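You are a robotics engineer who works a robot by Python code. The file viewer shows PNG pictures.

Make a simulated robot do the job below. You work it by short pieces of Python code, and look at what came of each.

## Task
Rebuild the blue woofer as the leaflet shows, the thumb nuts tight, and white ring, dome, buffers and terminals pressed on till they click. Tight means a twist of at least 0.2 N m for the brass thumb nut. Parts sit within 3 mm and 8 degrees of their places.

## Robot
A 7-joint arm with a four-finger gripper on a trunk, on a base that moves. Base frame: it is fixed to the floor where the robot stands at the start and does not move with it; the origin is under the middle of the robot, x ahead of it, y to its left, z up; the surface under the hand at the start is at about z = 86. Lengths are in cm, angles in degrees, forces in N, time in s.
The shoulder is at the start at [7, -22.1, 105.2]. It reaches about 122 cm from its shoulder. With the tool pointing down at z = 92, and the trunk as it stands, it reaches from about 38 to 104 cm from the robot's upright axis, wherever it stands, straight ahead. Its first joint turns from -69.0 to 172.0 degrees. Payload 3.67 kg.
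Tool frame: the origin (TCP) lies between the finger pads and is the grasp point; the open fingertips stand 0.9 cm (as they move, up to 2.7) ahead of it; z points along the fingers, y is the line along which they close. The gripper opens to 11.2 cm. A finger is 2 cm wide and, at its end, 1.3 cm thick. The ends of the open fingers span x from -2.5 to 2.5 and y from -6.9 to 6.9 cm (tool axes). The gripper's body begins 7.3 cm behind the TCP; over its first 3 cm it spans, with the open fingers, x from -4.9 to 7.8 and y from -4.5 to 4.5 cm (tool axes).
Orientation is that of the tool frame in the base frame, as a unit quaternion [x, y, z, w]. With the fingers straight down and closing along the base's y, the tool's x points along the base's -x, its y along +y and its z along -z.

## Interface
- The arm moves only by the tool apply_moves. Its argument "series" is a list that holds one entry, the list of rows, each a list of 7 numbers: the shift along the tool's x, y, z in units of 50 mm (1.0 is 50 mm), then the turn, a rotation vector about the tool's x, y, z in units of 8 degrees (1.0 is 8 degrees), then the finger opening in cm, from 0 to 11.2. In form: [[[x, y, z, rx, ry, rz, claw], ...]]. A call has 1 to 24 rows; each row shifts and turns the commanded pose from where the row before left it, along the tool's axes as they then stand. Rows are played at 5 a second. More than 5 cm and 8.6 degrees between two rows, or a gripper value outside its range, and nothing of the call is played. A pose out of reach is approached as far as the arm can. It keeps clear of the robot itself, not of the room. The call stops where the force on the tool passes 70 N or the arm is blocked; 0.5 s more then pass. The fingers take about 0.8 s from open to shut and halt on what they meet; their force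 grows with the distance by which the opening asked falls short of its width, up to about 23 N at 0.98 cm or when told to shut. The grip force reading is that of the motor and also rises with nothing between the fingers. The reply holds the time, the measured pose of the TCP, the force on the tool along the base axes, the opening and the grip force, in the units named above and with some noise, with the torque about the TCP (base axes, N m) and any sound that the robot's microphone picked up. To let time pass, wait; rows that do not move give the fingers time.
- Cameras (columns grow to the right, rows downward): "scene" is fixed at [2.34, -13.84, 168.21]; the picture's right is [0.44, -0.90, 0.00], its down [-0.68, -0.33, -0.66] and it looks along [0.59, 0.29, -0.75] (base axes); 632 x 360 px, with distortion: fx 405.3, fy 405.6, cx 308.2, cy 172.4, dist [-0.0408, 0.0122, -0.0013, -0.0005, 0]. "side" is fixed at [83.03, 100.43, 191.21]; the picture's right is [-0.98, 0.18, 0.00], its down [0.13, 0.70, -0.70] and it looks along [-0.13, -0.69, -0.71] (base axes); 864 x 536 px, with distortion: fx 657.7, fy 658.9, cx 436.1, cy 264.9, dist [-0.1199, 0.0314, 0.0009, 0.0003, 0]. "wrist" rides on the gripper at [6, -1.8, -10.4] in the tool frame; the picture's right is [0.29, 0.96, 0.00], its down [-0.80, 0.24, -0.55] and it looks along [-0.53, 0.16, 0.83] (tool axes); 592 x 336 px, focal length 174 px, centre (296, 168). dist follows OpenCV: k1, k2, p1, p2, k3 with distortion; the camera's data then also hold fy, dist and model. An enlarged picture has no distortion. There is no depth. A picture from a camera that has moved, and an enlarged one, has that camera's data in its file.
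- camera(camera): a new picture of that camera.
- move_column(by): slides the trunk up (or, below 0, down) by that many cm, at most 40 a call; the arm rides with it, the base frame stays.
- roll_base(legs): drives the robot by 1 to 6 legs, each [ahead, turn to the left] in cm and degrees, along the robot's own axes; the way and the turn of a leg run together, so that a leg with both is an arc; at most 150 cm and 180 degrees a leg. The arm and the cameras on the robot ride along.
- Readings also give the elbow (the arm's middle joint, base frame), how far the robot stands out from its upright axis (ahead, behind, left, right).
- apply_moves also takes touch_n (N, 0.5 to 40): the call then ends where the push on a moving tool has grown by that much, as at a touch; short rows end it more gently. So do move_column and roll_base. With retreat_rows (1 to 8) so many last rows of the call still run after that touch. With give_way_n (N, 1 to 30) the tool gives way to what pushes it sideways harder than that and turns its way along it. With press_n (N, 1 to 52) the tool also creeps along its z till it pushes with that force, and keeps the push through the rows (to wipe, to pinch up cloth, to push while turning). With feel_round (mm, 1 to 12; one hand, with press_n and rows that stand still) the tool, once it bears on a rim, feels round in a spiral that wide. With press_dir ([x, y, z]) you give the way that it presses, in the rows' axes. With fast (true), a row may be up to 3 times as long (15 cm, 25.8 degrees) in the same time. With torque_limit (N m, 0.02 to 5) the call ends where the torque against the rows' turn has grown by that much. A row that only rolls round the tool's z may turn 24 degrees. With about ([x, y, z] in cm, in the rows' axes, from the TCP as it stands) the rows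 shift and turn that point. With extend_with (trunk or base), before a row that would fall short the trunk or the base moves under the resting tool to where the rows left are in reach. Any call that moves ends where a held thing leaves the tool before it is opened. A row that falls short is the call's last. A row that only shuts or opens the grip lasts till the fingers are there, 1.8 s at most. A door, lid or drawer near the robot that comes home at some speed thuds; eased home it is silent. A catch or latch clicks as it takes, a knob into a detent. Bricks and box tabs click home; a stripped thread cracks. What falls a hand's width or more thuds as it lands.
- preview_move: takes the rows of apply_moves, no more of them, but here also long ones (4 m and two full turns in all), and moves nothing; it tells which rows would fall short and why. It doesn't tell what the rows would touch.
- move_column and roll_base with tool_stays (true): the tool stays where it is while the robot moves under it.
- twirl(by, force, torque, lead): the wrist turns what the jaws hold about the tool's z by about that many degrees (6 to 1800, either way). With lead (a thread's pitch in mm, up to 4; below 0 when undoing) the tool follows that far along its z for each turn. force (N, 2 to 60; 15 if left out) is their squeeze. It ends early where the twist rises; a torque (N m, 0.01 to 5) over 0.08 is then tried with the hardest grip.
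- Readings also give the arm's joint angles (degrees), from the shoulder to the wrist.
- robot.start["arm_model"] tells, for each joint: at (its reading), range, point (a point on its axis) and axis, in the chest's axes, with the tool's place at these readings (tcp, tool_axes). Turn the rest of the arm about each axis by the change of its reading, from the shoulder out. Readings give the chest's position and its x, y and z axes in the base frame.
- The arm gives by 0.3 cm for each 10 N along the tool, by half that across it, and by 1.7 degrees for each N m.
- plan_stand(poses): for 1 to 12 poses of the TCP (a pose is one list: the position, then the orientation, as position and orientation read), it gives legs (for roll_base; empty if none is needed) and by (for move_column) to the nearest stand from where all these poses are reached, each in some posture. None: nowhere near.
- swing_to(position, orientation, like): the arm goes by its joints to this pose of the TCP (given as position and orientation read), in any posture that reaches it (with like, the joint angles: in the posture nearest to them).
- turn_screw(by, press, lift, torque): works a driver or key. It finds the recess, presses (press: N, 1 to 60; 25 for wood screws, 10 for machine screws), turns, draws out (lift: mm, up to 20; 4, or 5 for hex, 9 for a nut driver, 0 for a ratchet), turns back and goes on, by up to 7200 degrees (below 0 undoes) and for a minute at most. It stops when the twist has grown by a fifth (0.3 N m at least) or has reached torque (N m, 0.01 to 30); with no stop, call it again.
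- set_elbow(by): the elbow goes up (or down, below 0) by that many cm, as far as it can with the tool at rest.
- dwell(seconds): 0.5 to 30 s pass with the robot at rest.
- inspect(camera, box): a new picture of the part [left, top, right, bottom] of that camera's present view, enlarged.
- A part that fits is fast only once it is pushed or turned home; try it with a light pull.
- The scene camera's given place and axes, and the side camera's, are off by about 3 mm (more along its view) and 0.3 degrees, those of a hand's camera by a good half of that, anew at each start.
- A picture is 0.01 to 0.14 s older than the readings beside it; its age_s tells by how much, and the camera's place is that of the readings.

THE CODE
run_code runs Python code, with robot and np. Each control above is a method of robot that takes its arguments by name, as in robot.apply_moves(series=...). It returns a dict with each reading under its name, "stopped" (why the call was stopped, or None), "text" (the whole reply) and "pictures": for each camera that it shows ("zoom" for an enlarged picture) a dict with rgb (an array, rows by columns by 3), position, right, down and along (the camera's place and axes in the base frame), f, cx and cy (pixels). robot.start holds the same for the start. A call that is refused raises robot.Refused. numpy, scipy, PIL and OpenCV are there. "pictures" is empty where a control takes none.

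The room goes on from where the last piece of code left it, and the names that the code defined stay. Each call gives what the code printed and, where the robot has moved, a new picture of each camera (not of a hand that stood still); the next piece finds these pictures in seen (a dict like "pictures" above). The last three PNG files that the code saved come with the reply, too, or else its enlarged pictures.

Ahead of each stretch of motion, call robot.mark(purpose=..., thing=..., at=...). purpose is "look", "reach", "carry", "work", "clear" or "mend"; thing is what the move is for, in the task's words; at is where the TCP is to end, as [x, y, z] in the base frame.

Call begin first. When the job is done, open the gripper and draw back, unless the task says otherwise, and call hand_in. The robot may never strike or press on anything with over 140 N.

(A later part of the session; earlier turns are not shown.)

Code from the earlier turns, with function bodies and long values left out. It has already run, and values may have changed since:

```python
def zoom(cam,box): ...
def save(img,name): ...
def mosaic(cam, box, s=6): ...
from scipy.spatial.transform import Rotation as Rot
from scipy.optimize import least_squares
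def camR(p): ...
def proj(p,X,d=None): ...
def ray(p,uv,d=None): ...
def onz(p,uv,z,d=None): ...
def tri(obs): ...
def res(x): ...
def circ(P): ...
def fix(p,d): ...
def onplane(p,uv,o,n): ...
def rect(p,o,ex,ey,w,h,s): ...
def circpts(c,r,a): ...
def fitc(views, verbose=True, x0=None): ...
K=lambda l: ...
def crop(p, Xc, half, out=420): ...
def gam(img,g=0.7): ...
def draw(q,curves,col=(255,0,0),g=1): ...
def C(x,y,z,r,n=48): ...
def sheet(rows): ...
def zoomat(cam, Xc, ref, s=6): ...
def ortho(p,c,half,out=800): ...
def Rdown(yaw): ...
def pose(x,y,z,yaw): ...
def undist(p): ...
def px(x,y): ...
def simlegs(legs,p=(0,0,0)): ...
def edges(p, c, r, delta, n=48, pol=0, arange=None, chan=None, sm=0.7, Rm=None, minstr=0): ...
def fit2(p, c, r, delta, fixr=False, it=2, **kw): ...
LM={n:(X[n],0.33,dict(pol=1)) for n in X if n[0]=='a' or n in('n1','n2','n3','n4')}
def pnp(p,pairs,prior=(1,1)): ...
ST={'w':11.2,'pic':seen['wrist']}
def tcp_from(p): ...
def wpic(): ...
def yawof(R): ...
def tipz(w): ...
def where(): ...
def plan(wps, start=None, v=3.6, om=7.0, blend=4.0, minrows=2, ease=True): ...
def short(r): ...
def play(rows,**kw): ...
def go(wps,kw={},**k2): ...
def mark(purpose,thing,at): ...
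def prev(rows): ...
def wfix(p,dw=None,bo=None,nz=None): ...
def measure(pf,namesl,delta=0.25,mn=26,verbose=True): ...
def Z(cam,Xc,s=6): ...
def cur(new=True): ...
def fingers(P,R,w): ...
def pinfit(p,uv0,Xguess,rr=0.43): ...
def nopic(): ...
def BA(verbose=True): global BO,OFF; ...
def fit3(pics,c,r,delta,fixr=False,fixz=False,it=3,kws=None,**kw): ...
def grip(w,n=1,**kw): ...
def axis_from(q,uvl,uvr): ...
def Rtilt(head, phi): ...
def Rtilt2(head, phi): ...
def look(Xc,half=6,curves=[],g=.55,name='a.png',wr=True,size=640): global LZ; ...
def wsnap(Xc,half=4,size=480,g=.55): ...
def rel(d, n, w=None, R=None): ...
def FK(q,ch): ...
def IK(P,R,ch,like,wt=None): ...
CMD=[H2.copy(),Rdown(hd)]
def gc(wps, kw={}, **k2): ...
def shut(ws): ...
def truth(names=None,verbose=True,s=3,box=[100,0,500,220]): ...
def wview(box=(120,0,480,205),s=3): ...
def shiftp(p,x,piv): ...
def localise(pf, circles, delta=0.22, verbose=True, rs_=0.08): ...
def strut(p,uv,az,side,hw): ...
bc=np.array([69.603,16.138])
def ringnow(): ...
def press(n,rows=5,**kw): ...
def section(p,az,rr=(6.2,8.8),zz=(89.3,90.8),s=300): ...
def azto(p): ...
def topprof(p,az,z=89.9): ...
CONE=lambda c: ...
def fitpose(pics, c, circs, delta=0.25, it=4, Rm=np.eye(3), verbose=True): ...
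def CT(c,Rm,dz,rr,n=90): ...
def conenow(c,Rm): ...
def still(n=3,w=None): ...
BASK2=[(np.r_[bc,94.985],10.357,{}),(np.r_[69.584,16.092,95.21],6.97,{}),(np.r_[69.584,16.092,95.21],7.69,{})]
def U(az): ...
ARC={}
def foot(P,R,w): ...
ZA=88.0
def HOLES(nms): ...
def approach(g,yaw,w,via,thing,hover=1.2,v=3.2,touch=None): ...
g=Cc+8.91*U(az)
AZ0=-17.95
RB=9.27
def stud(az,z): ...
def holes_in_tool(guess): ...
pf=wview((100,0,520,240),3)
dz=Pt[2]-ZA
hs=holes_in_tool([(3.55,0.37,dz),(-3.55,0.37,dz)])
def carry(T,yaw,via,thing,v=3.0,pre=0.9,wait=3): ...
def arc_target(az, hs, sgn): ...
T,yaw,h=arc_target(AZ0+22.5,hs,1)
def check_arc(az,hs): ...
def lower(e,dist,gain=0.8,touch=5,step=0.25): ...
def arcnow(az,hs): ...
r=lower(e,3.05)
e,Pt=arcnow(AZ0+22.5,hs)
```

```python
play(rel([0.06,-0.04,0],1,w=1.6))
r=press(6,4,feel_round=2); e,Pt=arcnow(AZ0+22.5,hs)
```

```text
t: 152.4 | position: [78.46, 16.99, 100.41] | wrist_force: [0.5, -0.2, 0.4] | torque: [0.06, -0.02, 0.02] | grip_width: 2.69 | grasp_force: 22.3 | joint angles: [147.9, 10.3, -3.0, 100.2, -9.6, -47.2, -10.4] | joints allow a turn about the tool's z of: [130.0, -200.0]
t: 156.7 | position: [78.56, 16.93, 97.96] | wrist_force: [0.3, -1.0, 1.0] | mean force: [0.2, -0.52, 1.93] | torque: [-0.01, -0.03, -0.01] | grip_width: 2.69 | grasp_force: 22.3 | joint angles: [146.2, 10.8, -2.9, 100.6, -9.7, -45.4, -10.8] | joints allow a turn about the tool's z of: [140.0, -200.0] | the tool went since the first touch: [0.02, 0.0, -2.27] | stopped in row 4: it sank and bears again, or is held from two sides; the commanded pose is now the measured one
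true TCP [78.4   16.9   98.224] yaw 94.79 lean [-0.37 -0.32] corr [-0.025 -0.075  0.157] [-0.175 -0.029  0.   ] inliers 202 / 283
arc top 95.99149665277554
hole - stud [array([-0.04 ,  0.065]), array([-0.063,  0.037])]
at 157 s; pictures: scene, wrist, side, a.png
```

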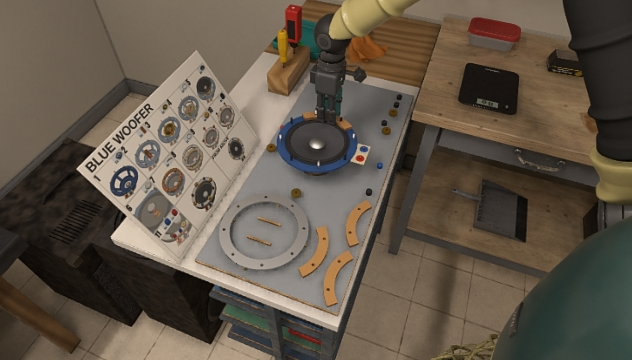

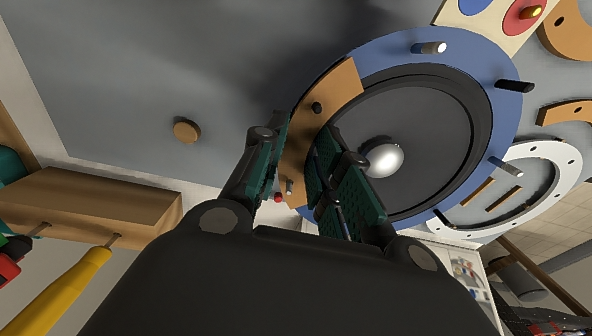

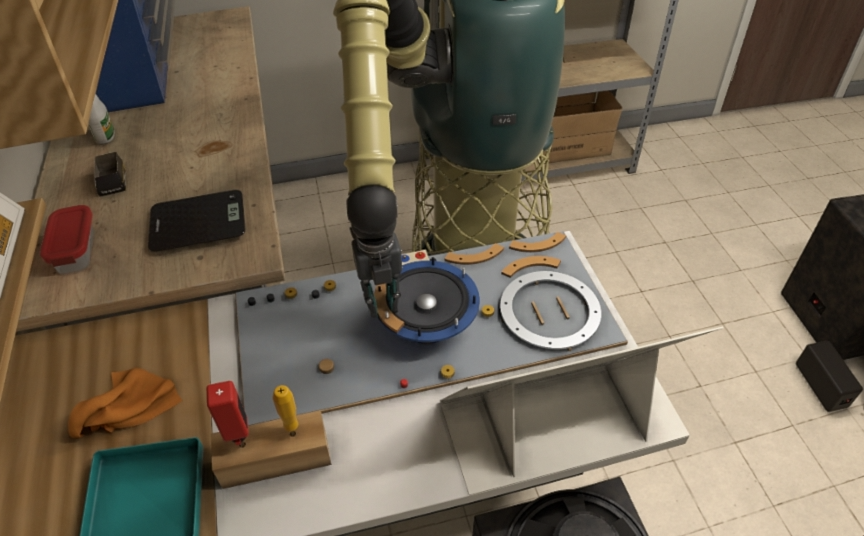

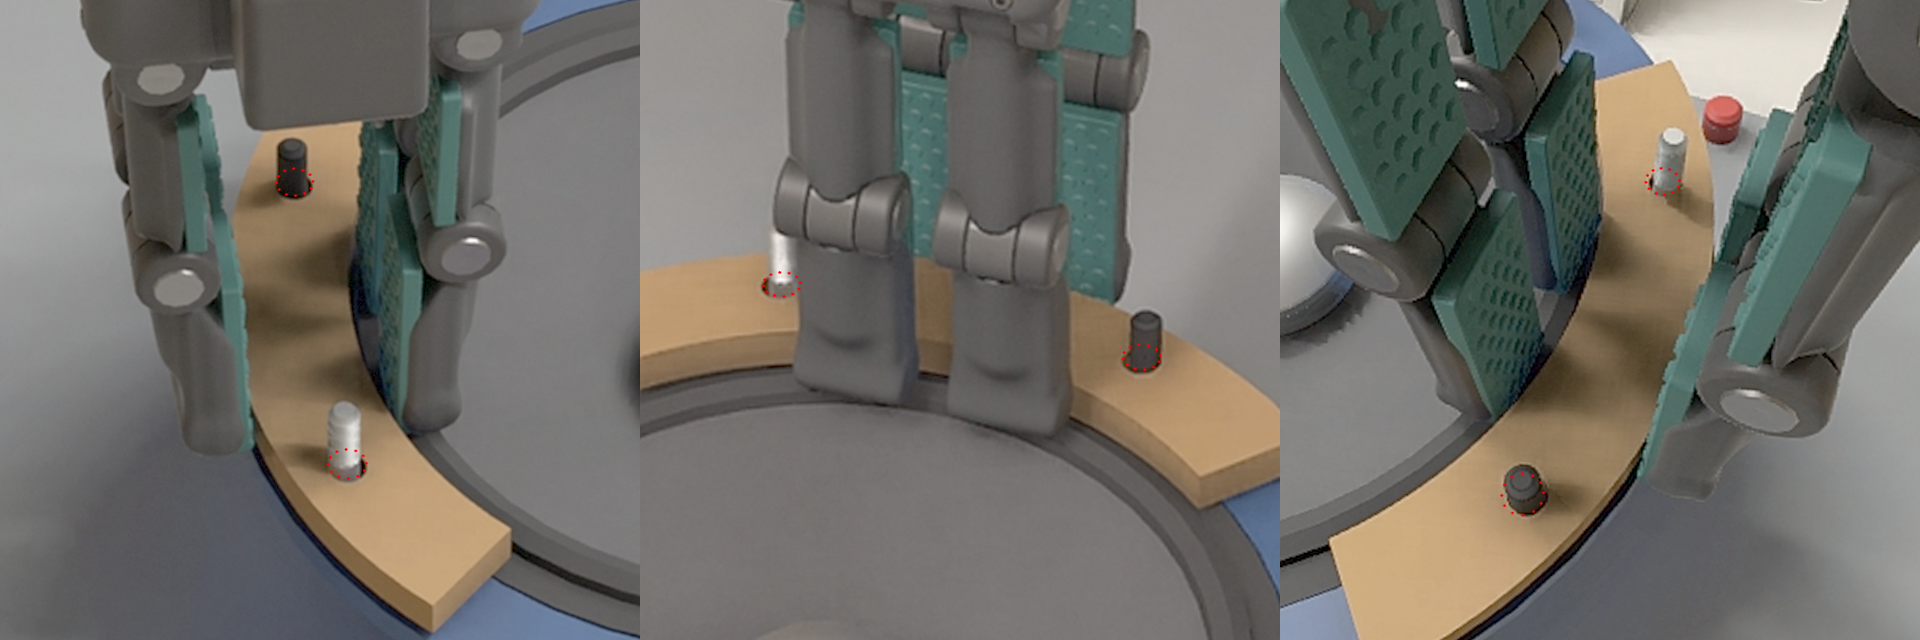

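```python
def arccheck(az):
    c=np.r_[bc,95.86]; m=c+9*U(az); zs,zc=Z('side',m),Z('scene',m)
    print('arc %.0f'%az,'inner edge',fit3([zs,zc],c,7.95,0.15,n=60,arange=(az-40,az+40),fixr=True,pol=1,chan=[1,0,-1]),'outer',fit3([zs,zc],c,10.27,0.15,n=60,arange=(az-40,az+40),fixr=True))
    save(np.hstack([draw(crop(p,m,8,800),[circpts(c,rr,np.radians(np.linspace(az-43,az+43,30))) for rr in(7.95,10.27)],g=.6) for p in(zs,zc)]),'c.png')
mark('clear','cork arc',Pt+[0,0,4.5])
shut([2.6,3.3]); CMD[0]=Pt.copy(); CMD[1]=Rdown(94.7)
Cc,az=ARC[2]; g=Cc+8.84*U(az); g[2]=ZA-0.36+2.68
approach(g,az+90,3.3,[(CMD[0]+[0,0,4.6],None,3.3),((50,3.5,102.5),168,3.3)],'cork arc',touch=3)
pf=wview((100,0,520,240),3); pq,Pt,Rt=localise(pf,HOLES(['a2a','a2b','a1a','a1b','a3a','a3b','h5','h6','h7'])); print('err',Pt-g)
save(draw(crop(pq,g-[0,0,2.3],6,900),fingers(Pt,Rt,3.3),g=.6),'b.png')
arccheck(AZ0+22.5)
```

```text
t: 157.5 | position: [78.57, 16.94, 97.94] | wrist_force: [-0.7, 0.3, 0.8] | mean force: [-0.01, -0.24, 0.72] | torque: [0.01, 0.02, 0.0] | grip_width: 3.33 | grasp_force: 0.0 | joint angles: [146.2, 10.9, -2.8, 100.6, -9.7, -45.4, -10.9] | joints allow a turn about the tool's z of: [140.0, -200.0]
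t: 161.7 | position: [40.66, -1.39, 91.65] | wrist_force: [-0.7, 0.1, -0.8] | torque: [0.02, 0.02, 0.0] | grip_width: 3.33 | grasp_force: 0.0 | joint angles: [148.0, -1.8, 32.3, 124.4, -29.6, -30.4, -44.1] | joints allow a turn about the tool's z of: [80.0, -160.0]
t: 162.9 | position: [40.56, -1.39, 90.45] | wrist_force: [0.7, 0.0, 0.2] | torque: [-0.01, 0.01, 0.0] | grip_width: 3.33 | grasp_force: 0.1 | joint angles: [147.1, -2.6, 31.7, 124.5, -30.0, -29.0, -43.8] | joints allow a turn about the tool's z of: [70.0, -160.0]
true TCP [40.674 -1.359 90.525] yaw -175.23 lean [-0.47 -0.22] corr [ 0.119 -0.037 -0.016] [-0.046 -0.03  -0.005] inliers 95 / 129
err [ 0.093 -0.071  0.205]
arc 5 inner edge (array([69.584, 16.174, 95.786,  7.95 ]), 0.002, 121) outer (array([69.574, 16.166, 95.773, 10.27 ]), 0.002, 117)
at 163 s; pictures: scene, wrist, side, b.png, c.png
```

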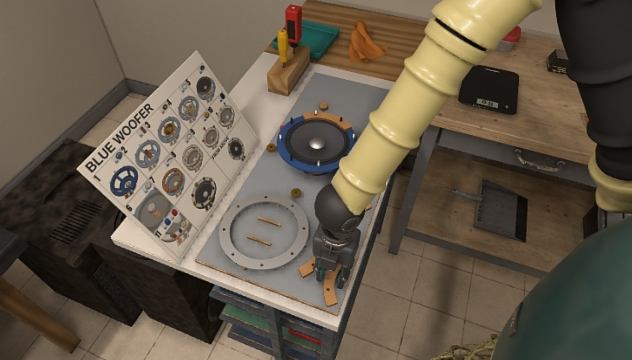

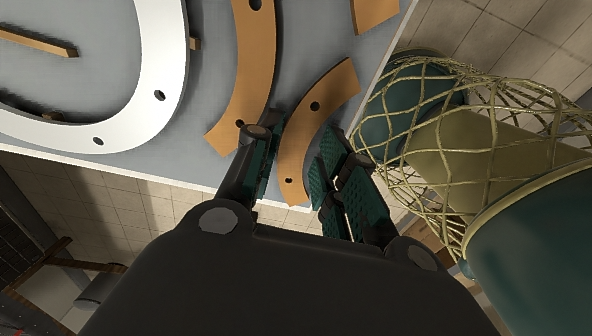

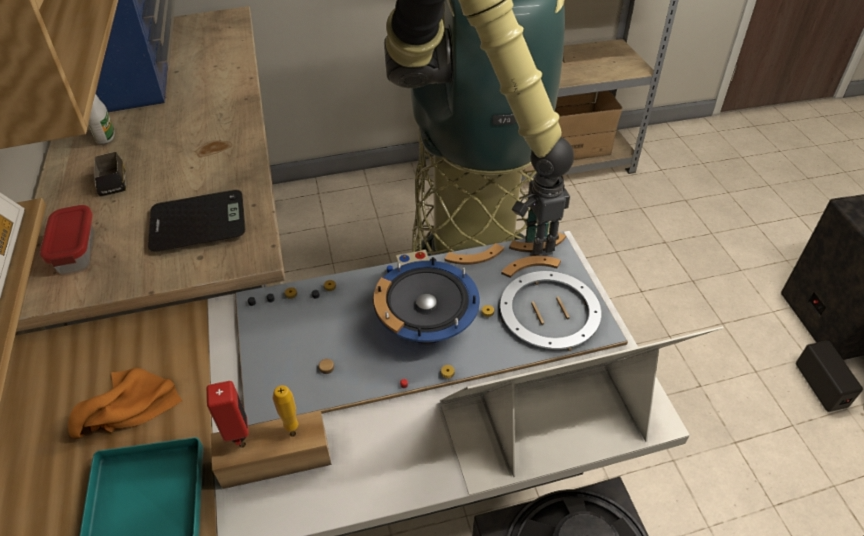

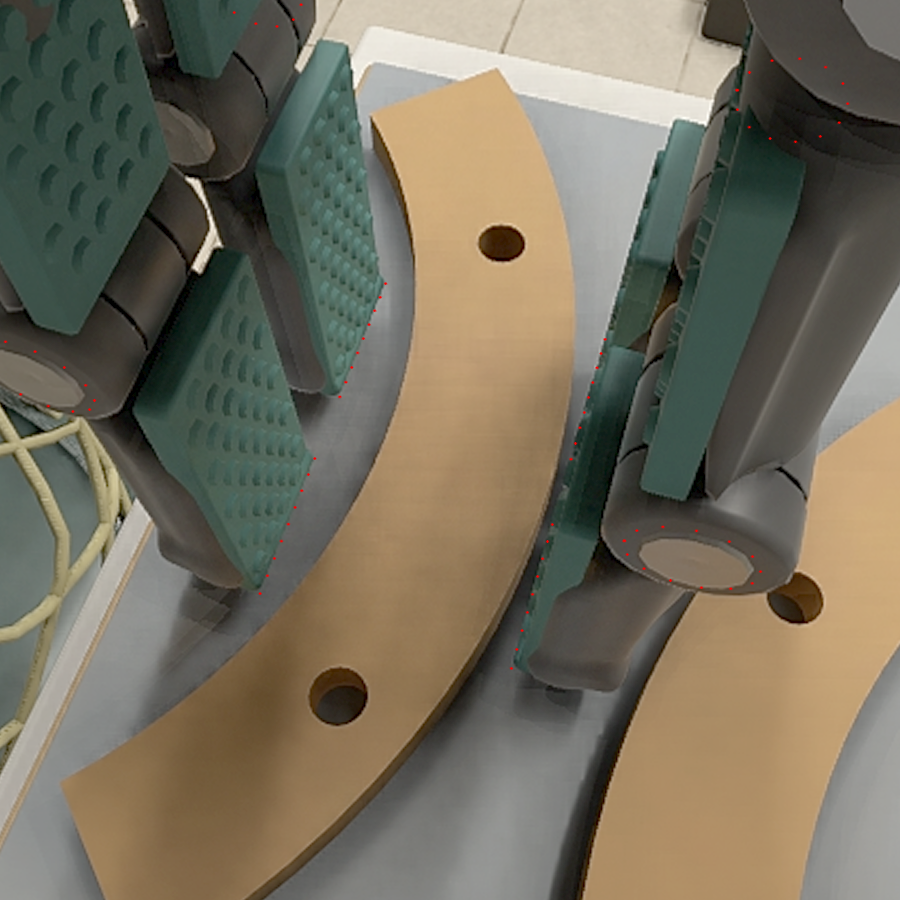

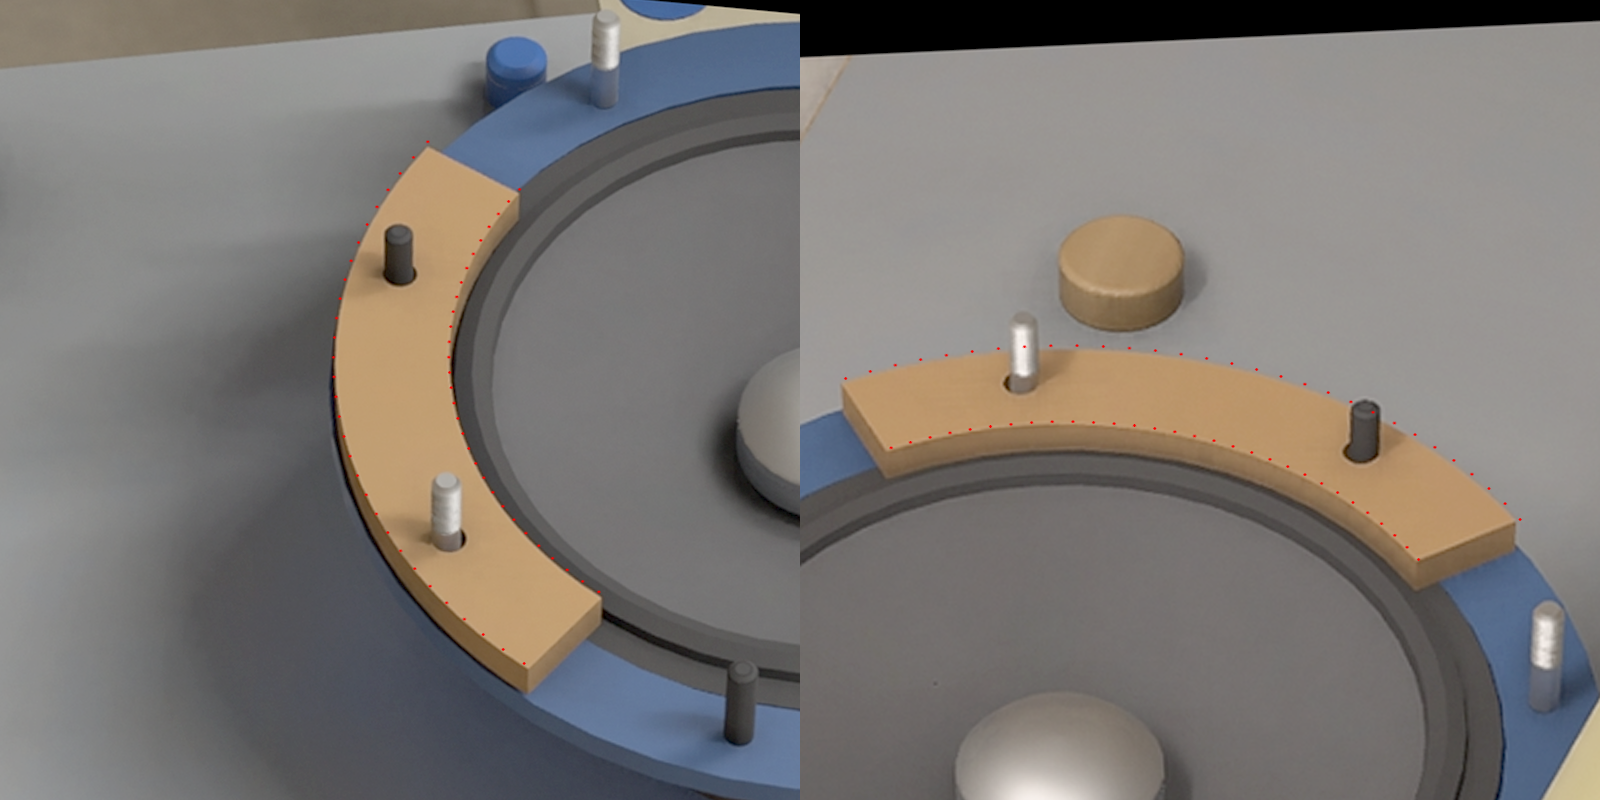

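```python
def pick_arc(i,Pt,Rt,depth,names,sgn=1,gain=0.7):
    Cc,az=ARC[i]; g=Cc+8.87*U(az); g[2]=ZA-depth+2.68
    CMD[0]=CMD[0]+gain*(Pt-CMD[0]); CMD[0][2]=Pt[2]*0.8+0.2*CMD[0][2]; CMD[1]=Rt
    gc([(g,az+90*sgn,ST['w'])],v=0.2,minrows=2,ease=False)
    r=shut([w for w in(3.25,2.85,2.45,2.0,1.6) if w<ST['w']-0.3]); assert 2.55<r['grip_width']<2.85
    wpic(); pf=wview((100,0,520,240),3); pq,Pt,Rt=localise(pf,HOLES(names))
    dz=Pt[2]-ZA; print('depth',tipz(r['grip_width'])-dz)
    hs=holes_in_tool([(3.55,0.3*sgn,dz),(-3.55,0.3*sgn,dz)]); CMD[0]=Pt.copy()
    save(draw(crop(pq,g-[0,0,2.3],6,700),[C(*(Pt+Rt.apply(h[0])),.35,12) for h in hs],g=.6),'b.png')
    return hs
hs=pick_arc(2,Pt,Rt,0.36,['a1a','a1b','a3a','a3b','h5','h6','h7'])
```

```text
t: 163.6 | position: [40.5, -1.1, 90.4] | wrist_force: [-0.2, -0.1, 0.9] | torque: [0.01, -0.03, 0.03] | grip_width: 3.33 | grasp_force: 0.0 | joint angles: [147.2, -3.2, 31.6, 124.3, -30.1, -29.0, -43.5] | joints allow a turn about the tool's z of: [70.0, -160.0]
t: 164.9 | position: [40.46, -1.11, 90.41] | wrist_force: [-0.9, -0.7, 1.6] | mean force: [0.43, 0.06, 0.5] | torque: [-0.06, 0.08, -0.02] | grip_width: 2.65 | grasp_force: 22.5 | joint angles: [147.3, -3.5, 31.6, 124.3, -30.1, -29.0, -43.4] | joints allow a turn about the tool's z of: [70.0, -160.0]
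true TCP [40.551 -1.224 90.507] yaw -175.27 lean [0.17 0.04] corr [ 0.113 -0.044  0.072] [-0.025 -0.028  0.042] inliers 56 / 84
depth 0.16950312176658233
hole (array([3.495, 0.308, 2.507]), 50) free z [3.534 0.275 2.325]
hole (array([-3.636,  0.326,  2.507]), 50) free z [-3.585  0.314  2.44 ]
at 165 s; pictures: scene, wrist, side, b.png
```

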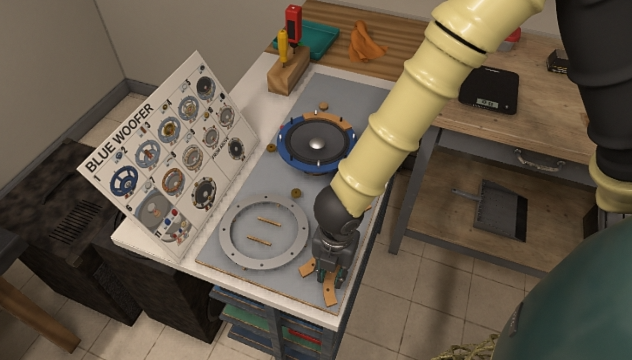

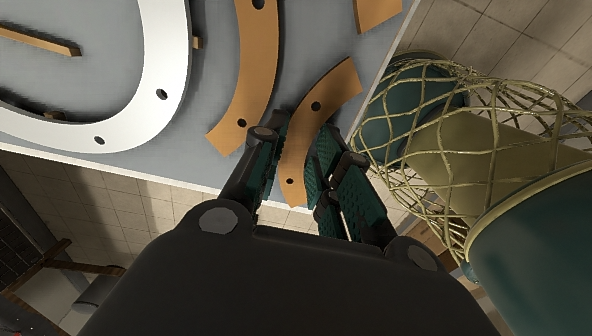

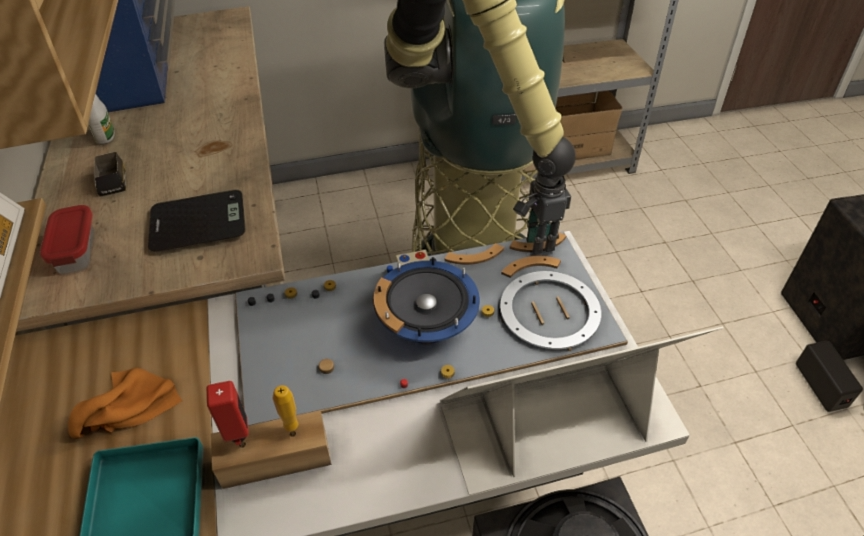

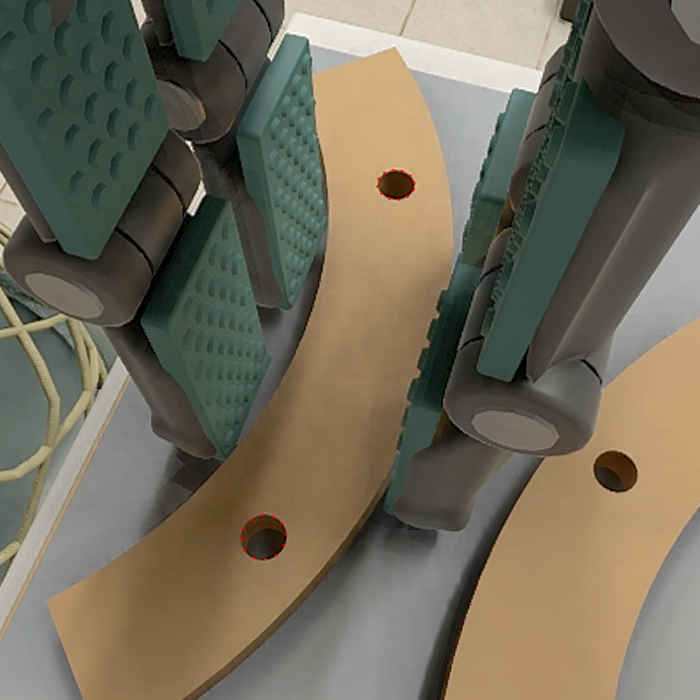

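```python
hs=[(np.array([3.51,0.296,2.44]),50),(np.array([-3.585,0.314,2.44]),50)]
AZ=AZ0+22.5+90
def arc_target(az,hs,sgn):
    h=(hs[0][0]+hs[1][0])/2; d=hs[0][0]-hs[1][0]
    dyaw=np.degrees(np.arctan2(d[1],d[0])); yaw=az+90*sgn+dyaw; Rr=Rdown(yaw)
    T=np.r_[bc,0]+RB*np.cos(np.radians(22.5))*U(az)-Rr.apply(h); T[2]=97.37+0.3+0.8+h[2]
    return T,yaw,h
T,yaw,h=arc_target(AZ,hs,1); print(T,yaw)
carry(T,yaw,[(CMD[0]+[0,0,7],None,None),((54,12,102.6),None,None),(T+[-1.2,-1,1.7],None,None)],'cork arc')
hs=holes_in_tool([x[0] for x in hs])
e,Pt=check_arc(AZ,hs)
```

```text
[ 68.938  24.982 100.91 ] 184.4046410403683
t: 169.2 | position: [69.22, 24.87, 101.7] | wrist_force: [1.3, -0.4, -0.3] | torque: [-0.03, 0.0, 0.03] | grip_width: 2.65 | grasp_force: 21.8 | joint angles: [138.6, 20.5, 22.3, 89.7, -35.2, -59.4, -74.3] | joints allow a turn about the tool's z of: [200.0, -110.0]
t: 170.6 | position: [69.1, 24.89, 100.81] | wrist_force: [-0.3, -0.7, -0.1] | mean force: [-0.12, -0.09, -0.22] | torque: [0.01, -0.01, 0.03] | grip_width: 2.65 | grasp_force: 21.8 | joint angles: [137.9, 20.3, 22.2, 89.7, -35.3, -58.7, -74.2] | joints allow a turn about the tool's z of: [200.0, -110.0]
hole (array([3.507, 0.299, 2.44 ]), 50) free z [3.531 0.279 2.328]
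hole (array([-3.588,  0.314,  2.44 ]), 43) free z [-3.62   0.321  2.481]
true TCP [ 68.954  24.874 100.995] yaw -175.82 lean [0.22 0.11] corr [-0.099  0.022  0.122] [ 0.042 -0.221 -0.005] inliers 133 / 220
hole - stud [array([ 0.023, -0.121]), array([ 0.021, -0.09 ])]
at 171 s; pictures: scene, wrist, side, a.png
```

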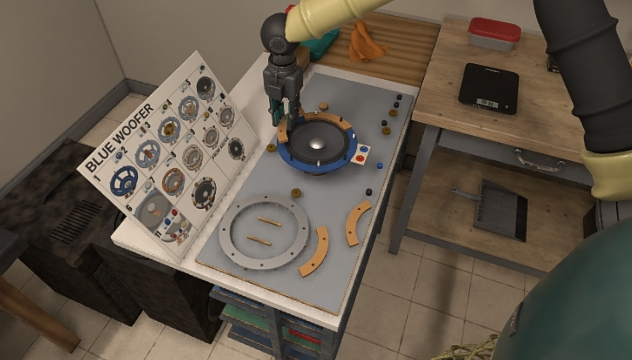

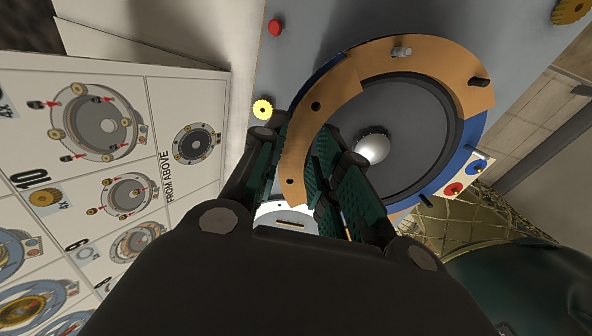

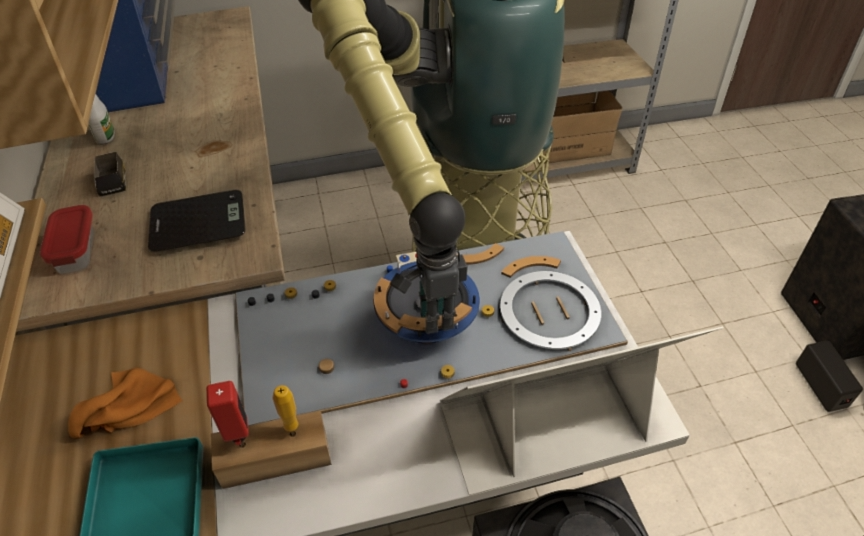

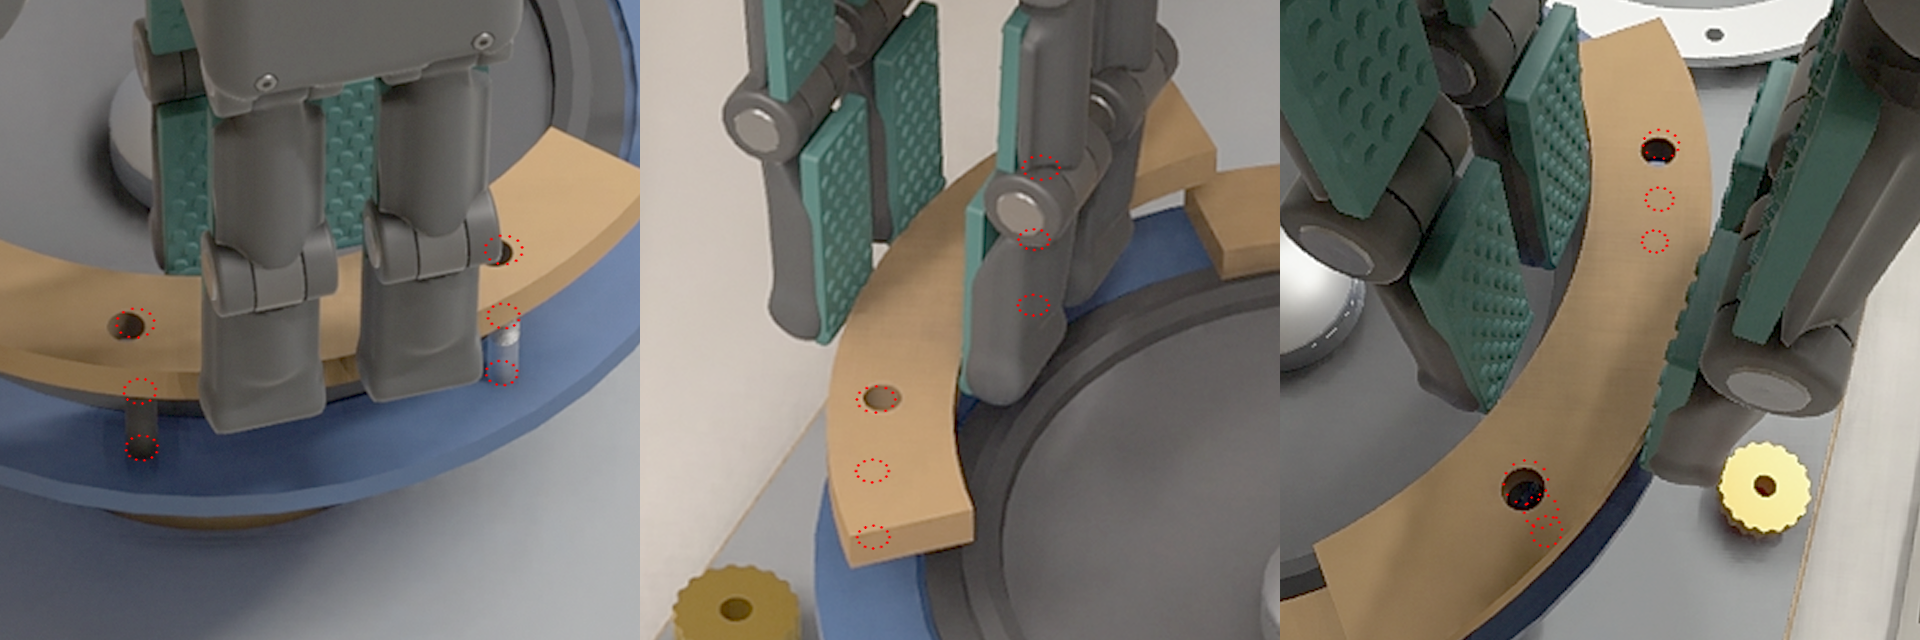

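```python
def fitbody(pics,circles,piv,delta=0.25,verbose=True,tilt=False):
    # circles: (centre, r, kw) as guessed; finds shift and turn about piv
    x=np.zeros(6); piv=np.array(piv,float)
    for it in range(4):
        Rm=Rot.from_rotvec(x[3:]).as_matrix(); E=[]
        for p in pics:
            for c,rr,kw in circles:
                uv,st,_=edges(p,piv+Rm@(c-piv)+x[:3],rr,min(delta,0.22) if rr<0.6 else delta,n=int(np.clip(rr*8,32,90)),Rm=Rm,minstr=2,**kw)
                if len(uv)>3: E.append((p,np.array(c),rr,uv))
        def rs(y):
            Rm=Rot.from_rotvec(y[3:]).as_matrix(); o=[]
            for p,c,rr,uv in E:
                cc=piv+Rm@(c-piv)+y[:3]; o.append(np.linalg.norm(onplane(p,uv,cc,Rm[:,2])-cc,axis=1)-rr)
            return np.concatenate(o)
        def full(y):
            e=rs(y); sc=0.06 if it==0 else 0.02
            return np.r_[np.sign(e)*np.sqrt(np.log1p((e/sc)**2)),y[:3]/0.3,y[3:]/np.radians([3 if tilt else .15]*2+[.5])]
        x=least_squares(full,x,x_scale=[1,1,1,.1,.1,.1]).x; delta=max(delta*.6,.06)
    e=rs(x)
    if verbose: print('body shift',x[:3],'turn',np.degrees(x[3:]),'inliers',int((abs(e)<.03).sum()),'/',len(e))
    return x
def arcfix(az,z):
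    c=np.r_[bc,z]; m=c+8.56*U(az); zs,zc=Z('side',m),Z('scene',m)
    circles=[(c,7.95,dict(arange=(az-41,az+41))),(c,10.27,dict(arange=(az-41,az+41)))]+[(stud(az+s*22.5,z),0.35,dict(pol=1)) for s in(-1,1)]
    x=fitbody([zs,zc],circles,m); Rm=Rot.from_rotvec(x[3:]).as_matrix()
    cv=[circpts(c,rr,np.radians(np.linspace(az-43,az+43,30))) for rr in(7.95,10.27)]+[C(*stud(az+s*22.5,z),.35,12) for s in(-1,1)]
    save(np.hstack([draw(crop(p,m,8,800),[(k_-m)@Rm.T+m+x[:3] for k_ in cv],g=.6) for p in(zs,zc)]),'a.png'); return x
x=arcfix(AZ,98.5)
mark('carry','cork arc',T-[0,0,2.7])
play(rel([-0.55*x[0],-0.55*x[1],-0.2],1))
r=press(6,4,feel_round=2); x=arcfix(AZ,95.85)
```

```text
body shift [ 0.195 -0.129 -0.029] turn [ 0.094 -0.186 -0.165] inliers 258 / 294
t: 171.2 | position: [68.94, 25.01, 100.6] | wrist_force: [-0.8, 0.2, 0.0] | torque: [0.0, 0.02, -0.01] | grip_width: 2.65 | grasp_force: 21.7 | joint angles: [137.7, 20.2, 22.2, 89.6, -35.3, -58.6, -74.1] | joints allow a turn about the tool's z of: [200.0, -110.0]
t: 190.2 | position: [69.11, 25.33, 97.98] | wrist_force: [-2.5, -10.0, 4.9] | mean force: [0.3, 0.06, 4.72] | torque: [-0.29, 0.08, -0.35] | grip_width: 2.65 | grasp_force: 21.7 | joint angles: [135.8, 19.5, 21.3, 89.1, -34.7, -57.0, -74.6] | joints allow a turn about the tool's z of: [210.0, -110.0] | the tool went since the first touch: [0.15, 0.26, -0.08]
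body shift [0.077 0.147 0.031] turn [-0.266 -0.483 -1.201] inliers 140 / 214
at 190 s; pictures: scene, wrist, side, a.png
```

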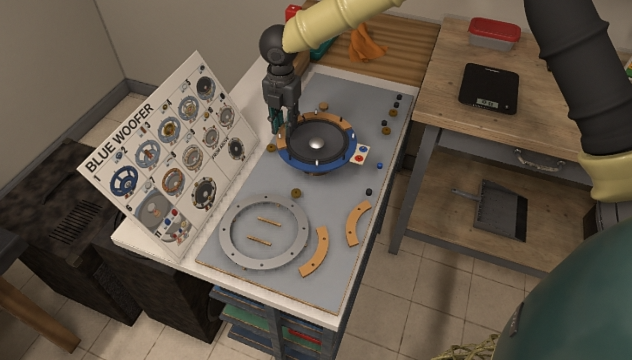

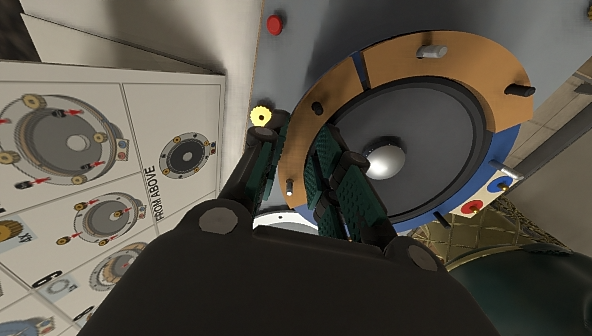

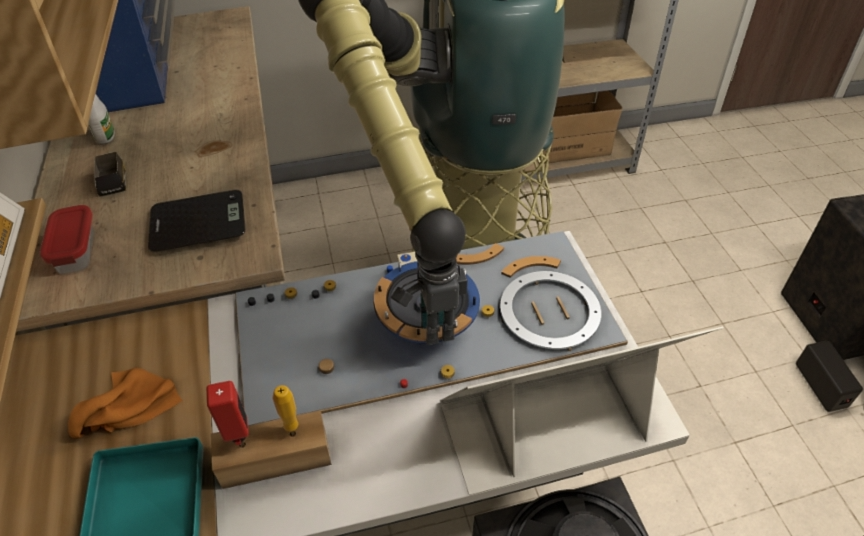

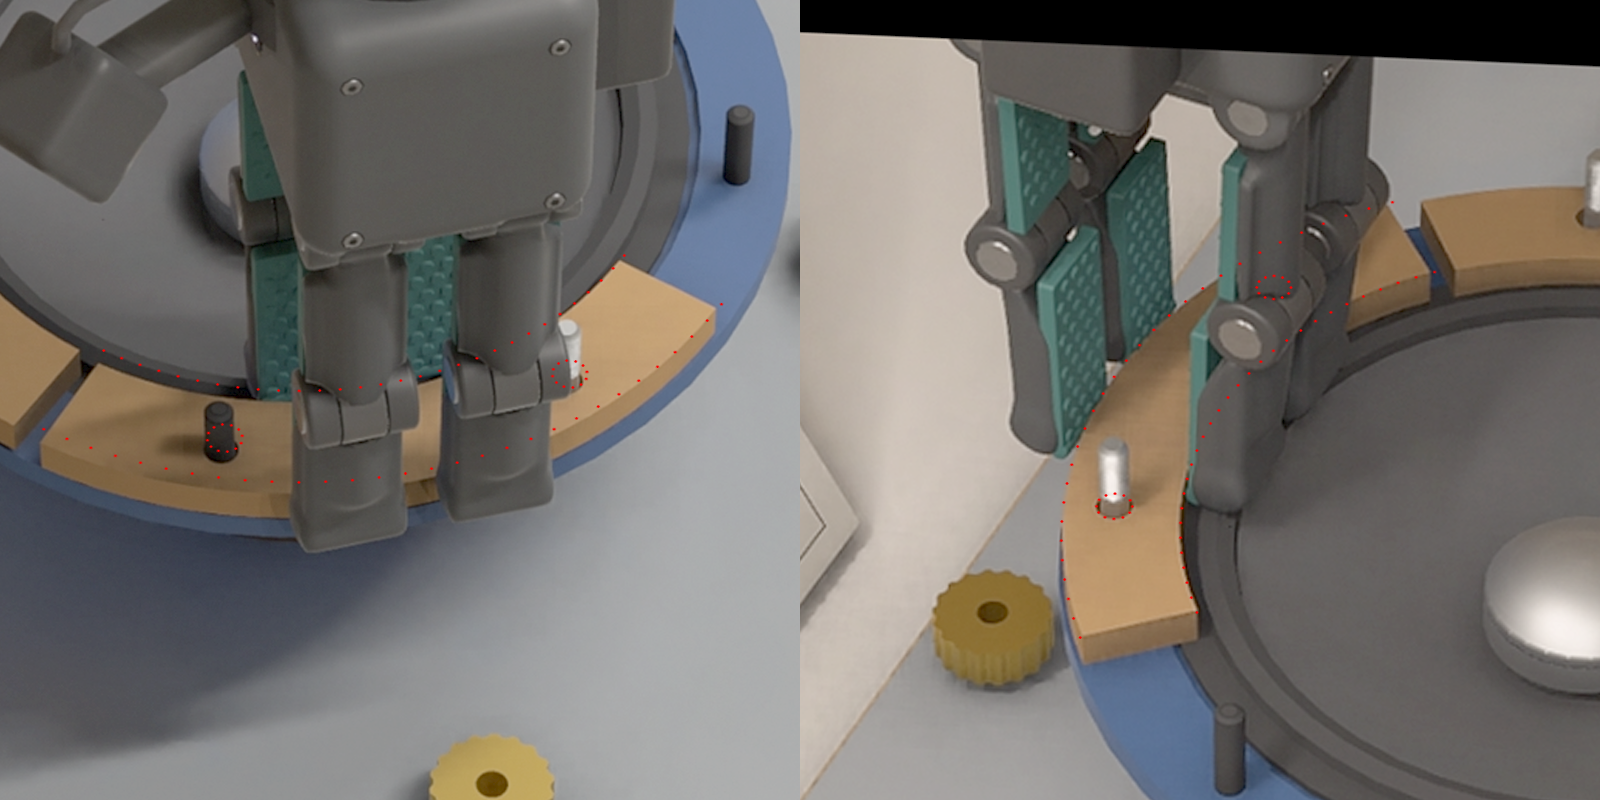

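```python
def basketnow(verbose=True):
    c=np.r_[bc,95]; zs,zc=Z('side',c),Z('scene',c)
    zs2,zc2=Z('side',np.r_[bc,95]+[0,-8,0]),Z('scene',np.r_[bc,95]+[0,-8,0])
    circles=[(np.r_[bc,94.985],10.357,{})]+[(np.r_[69.584,16.092,95.21]+np.r_[bc-BC0,0],rr,{}) for rr in(6.97,7.69)]+[(LM[n][0],1.1,dict(pol=1)) for n in('dr','db')]
    x=fitbody([zs,zc,zs2,zc2],circles,c,0.35,tilt=True)
    for p in(zs2,zc2): measure(p,['dr','db'],delta=0.35)
    save(np.hstack([draw(crop(p,c,13,900),[C(*bc,94.985,10.357,120)]+[C(*stud(AZ0+45*i,96.7),.3,10) for i in range(8)],g=.6) for p in(zs,zc)]),'a.png'); return x
BC0=bc.copy()
x=basketnow()
mark('clear','cork arc',cur()[0]+[0,0,4.5])
r=play(rel([-0.04,-0.2,0.12],1)+still(1)+[[0,0,0,0,0,0,2.6],[0,0,0,0,0,0,3.35]]+still(1,3.35))
x=basketnow()
```

```text
body shift [0.095 0.191 0.129] turn [-0.394  0.397 -1.688] inliers 347 / 576
db(-0.28,-0.09)
dr(-0.08,0.24) db(-0.07,0.16)
t: 191.5 | position: [69.27, 25.6, 98.05] | wrist_force: [-1.5, 0.1, 3.6] | mean force: [-1.18, -1.5, 3.57] | torque: [-0.1, -0.08, -0.02] | grip_width: 3.35 | grasp_force: 0.1 | joint angles: [136.0, 19.5, 21.2, 89.4, -35.0, -56.4, -74.7] | joints allow a turn about the tool's z of: [210.0, -110.0]
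body shift [0.111 0.094 0.079] turn [ 0.339  0.29  -1.827] inliers 345 / 556
db(-0.27,0.01)
dr(-0.28,0.09) db(-0.27,0.02)
at 192 s; pictures: scene, wrist, side, a.png
```

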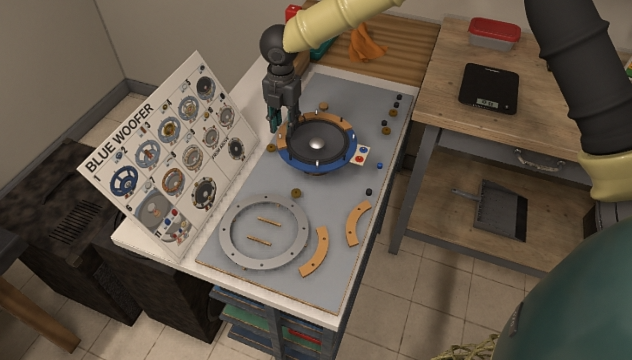

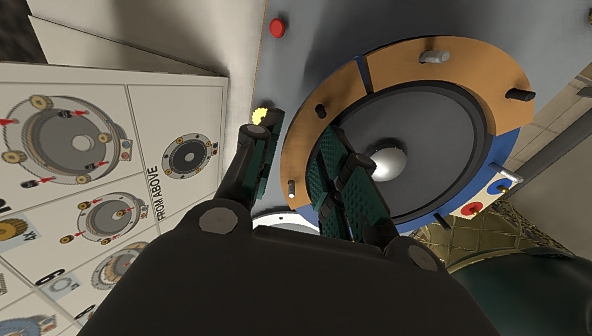

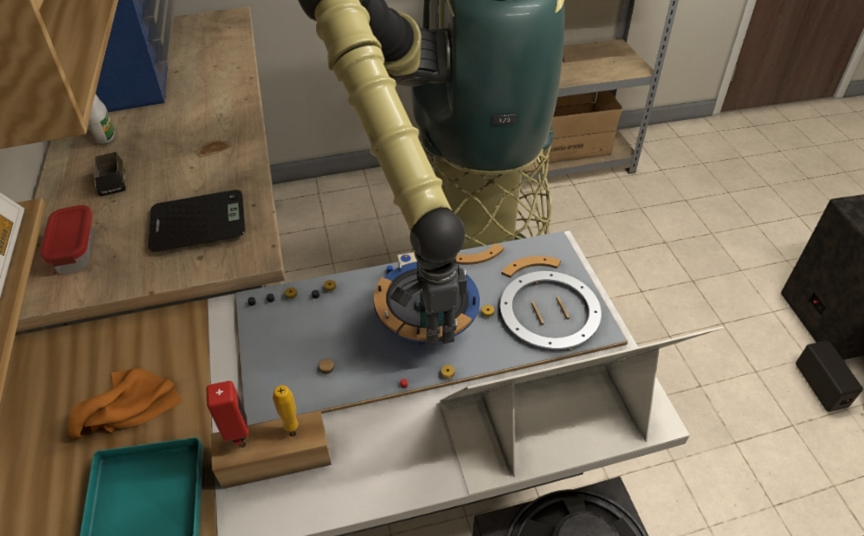

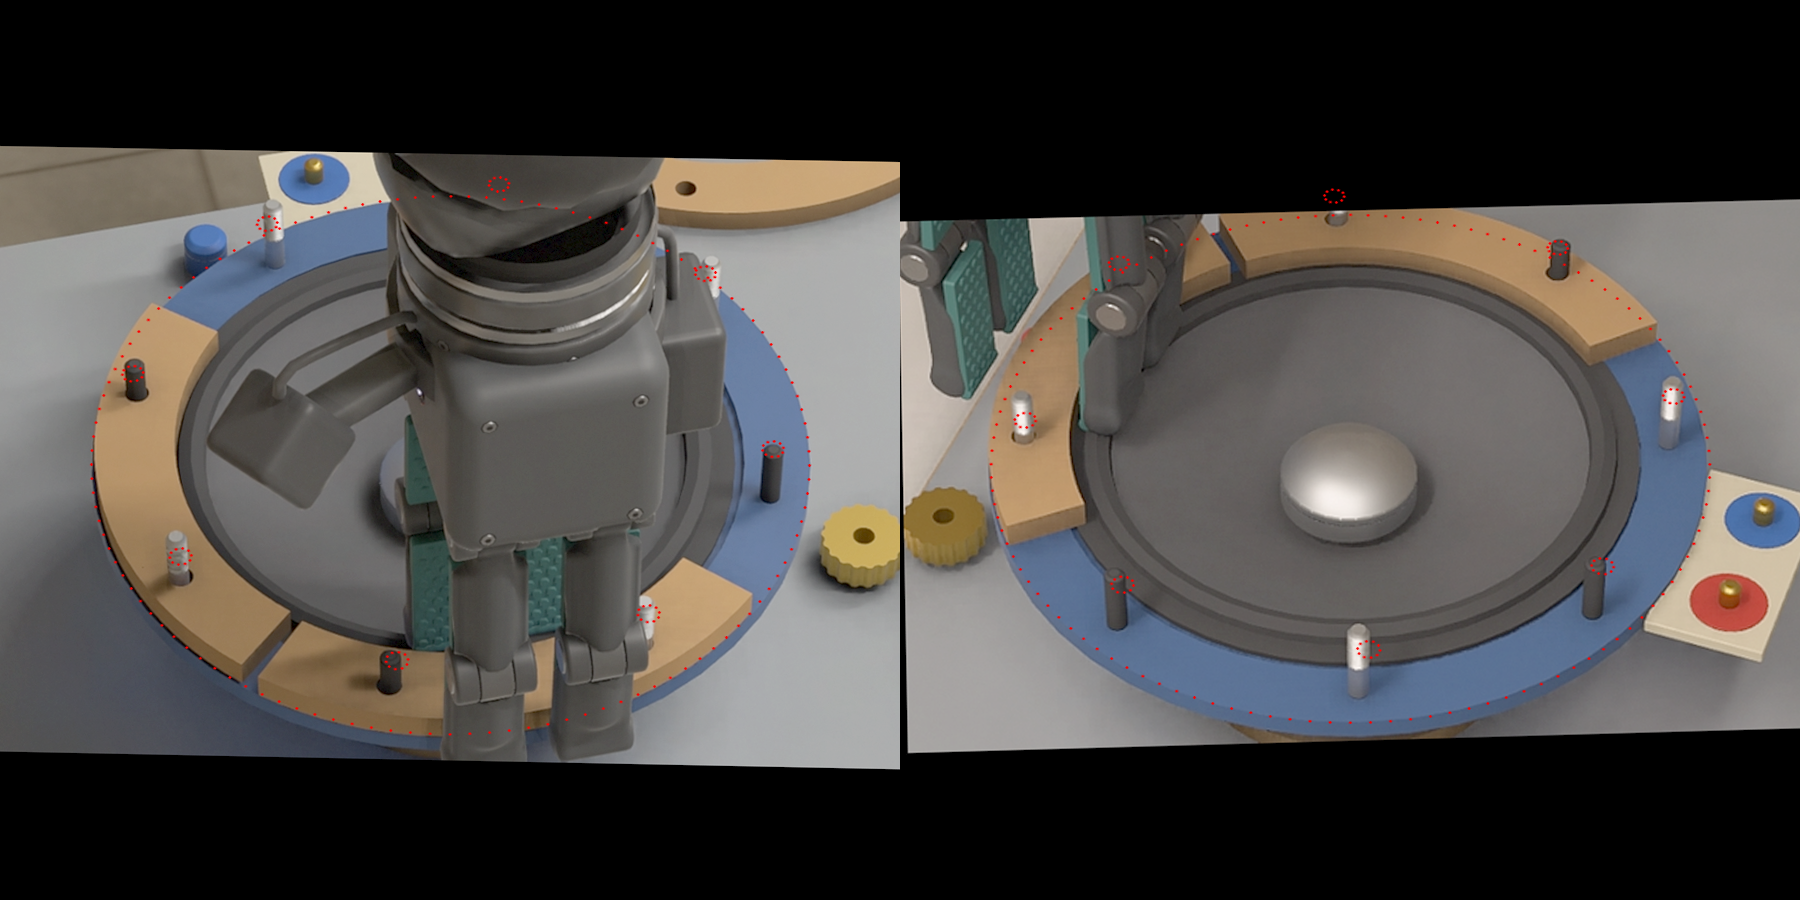

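```python
P,R=where(); CMD[0]=P+[0,0,-0.12]; CMD[1]=R
Cc,az=ARC[3]; g=Cc+8.87*U(az); g[2]=ZA-0.40+2.68
approach(g,az+270,3.5,[(CMD[0]+[0,0,4.8],184.6,3.5),((52,10,102.5),None,3.5)],'cork arc',touch=3)
pf=wview((100,0,520,240),3); pq,Pt,Rt=localise(pf,HOLES(['a3a','a3b','a1a','a1b','h0','h5','h6','h7','n1'])); print('err',Pt-g)
save(draw(crop(pq,g-[0,0,2.3],6,700),fingers(Pt,Rt,3.5),g=.6),'b.png')
x=basketnow()
```

```text
TCP(map) [69.132 25.389 98.089] yaw -175.65 lean [0.01 0.15]
t: 195.1 | position: [44.33, 3.37, 91.33] | wrist_force: [-0.1, 0.5, -0.6] | torque: [0.0, -0.01, 0.0] | grip_width: 3.4 | grasp_force: 0.0 | joint angles: [145.5, 0.9, 28.4, 120.3, -31.5, -32.8, -47.9] | joints allow a turn about the tool's z of: [80.0, -150.0]
t: 196.4 | position: [44.48, 3.56, 90.21] | wrist_force: [0.2, -0.4, -0.2] | torque: [0.0, -0.04, 0.02] | grip_width: 3.4 | grasp_force: 0.0 | joint angles: [144.6, 0.2, 27.8, 120.3, -31.9, -31.5, -47.7] | joints allow a turn about the tool's z of: [80.0, -150.0]
true TCP [44.557  3.445 90.305] yaw -175.71 lean [0.07 0.25] corr [ 0.139 -0.119  0.028] [ 0.008 -0.004  0.001] inliers 107 / 144
err [0.092 0.007 0.025]
body shift [0.166 0.116 0.003] turn [-0.108  0.128 -2.078] inliers 330 / 435
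dr(-0.28,0.08) db(-0.27,0.01)
at 196 s; pictures: scene, wrist, side, b.png, a.png
```

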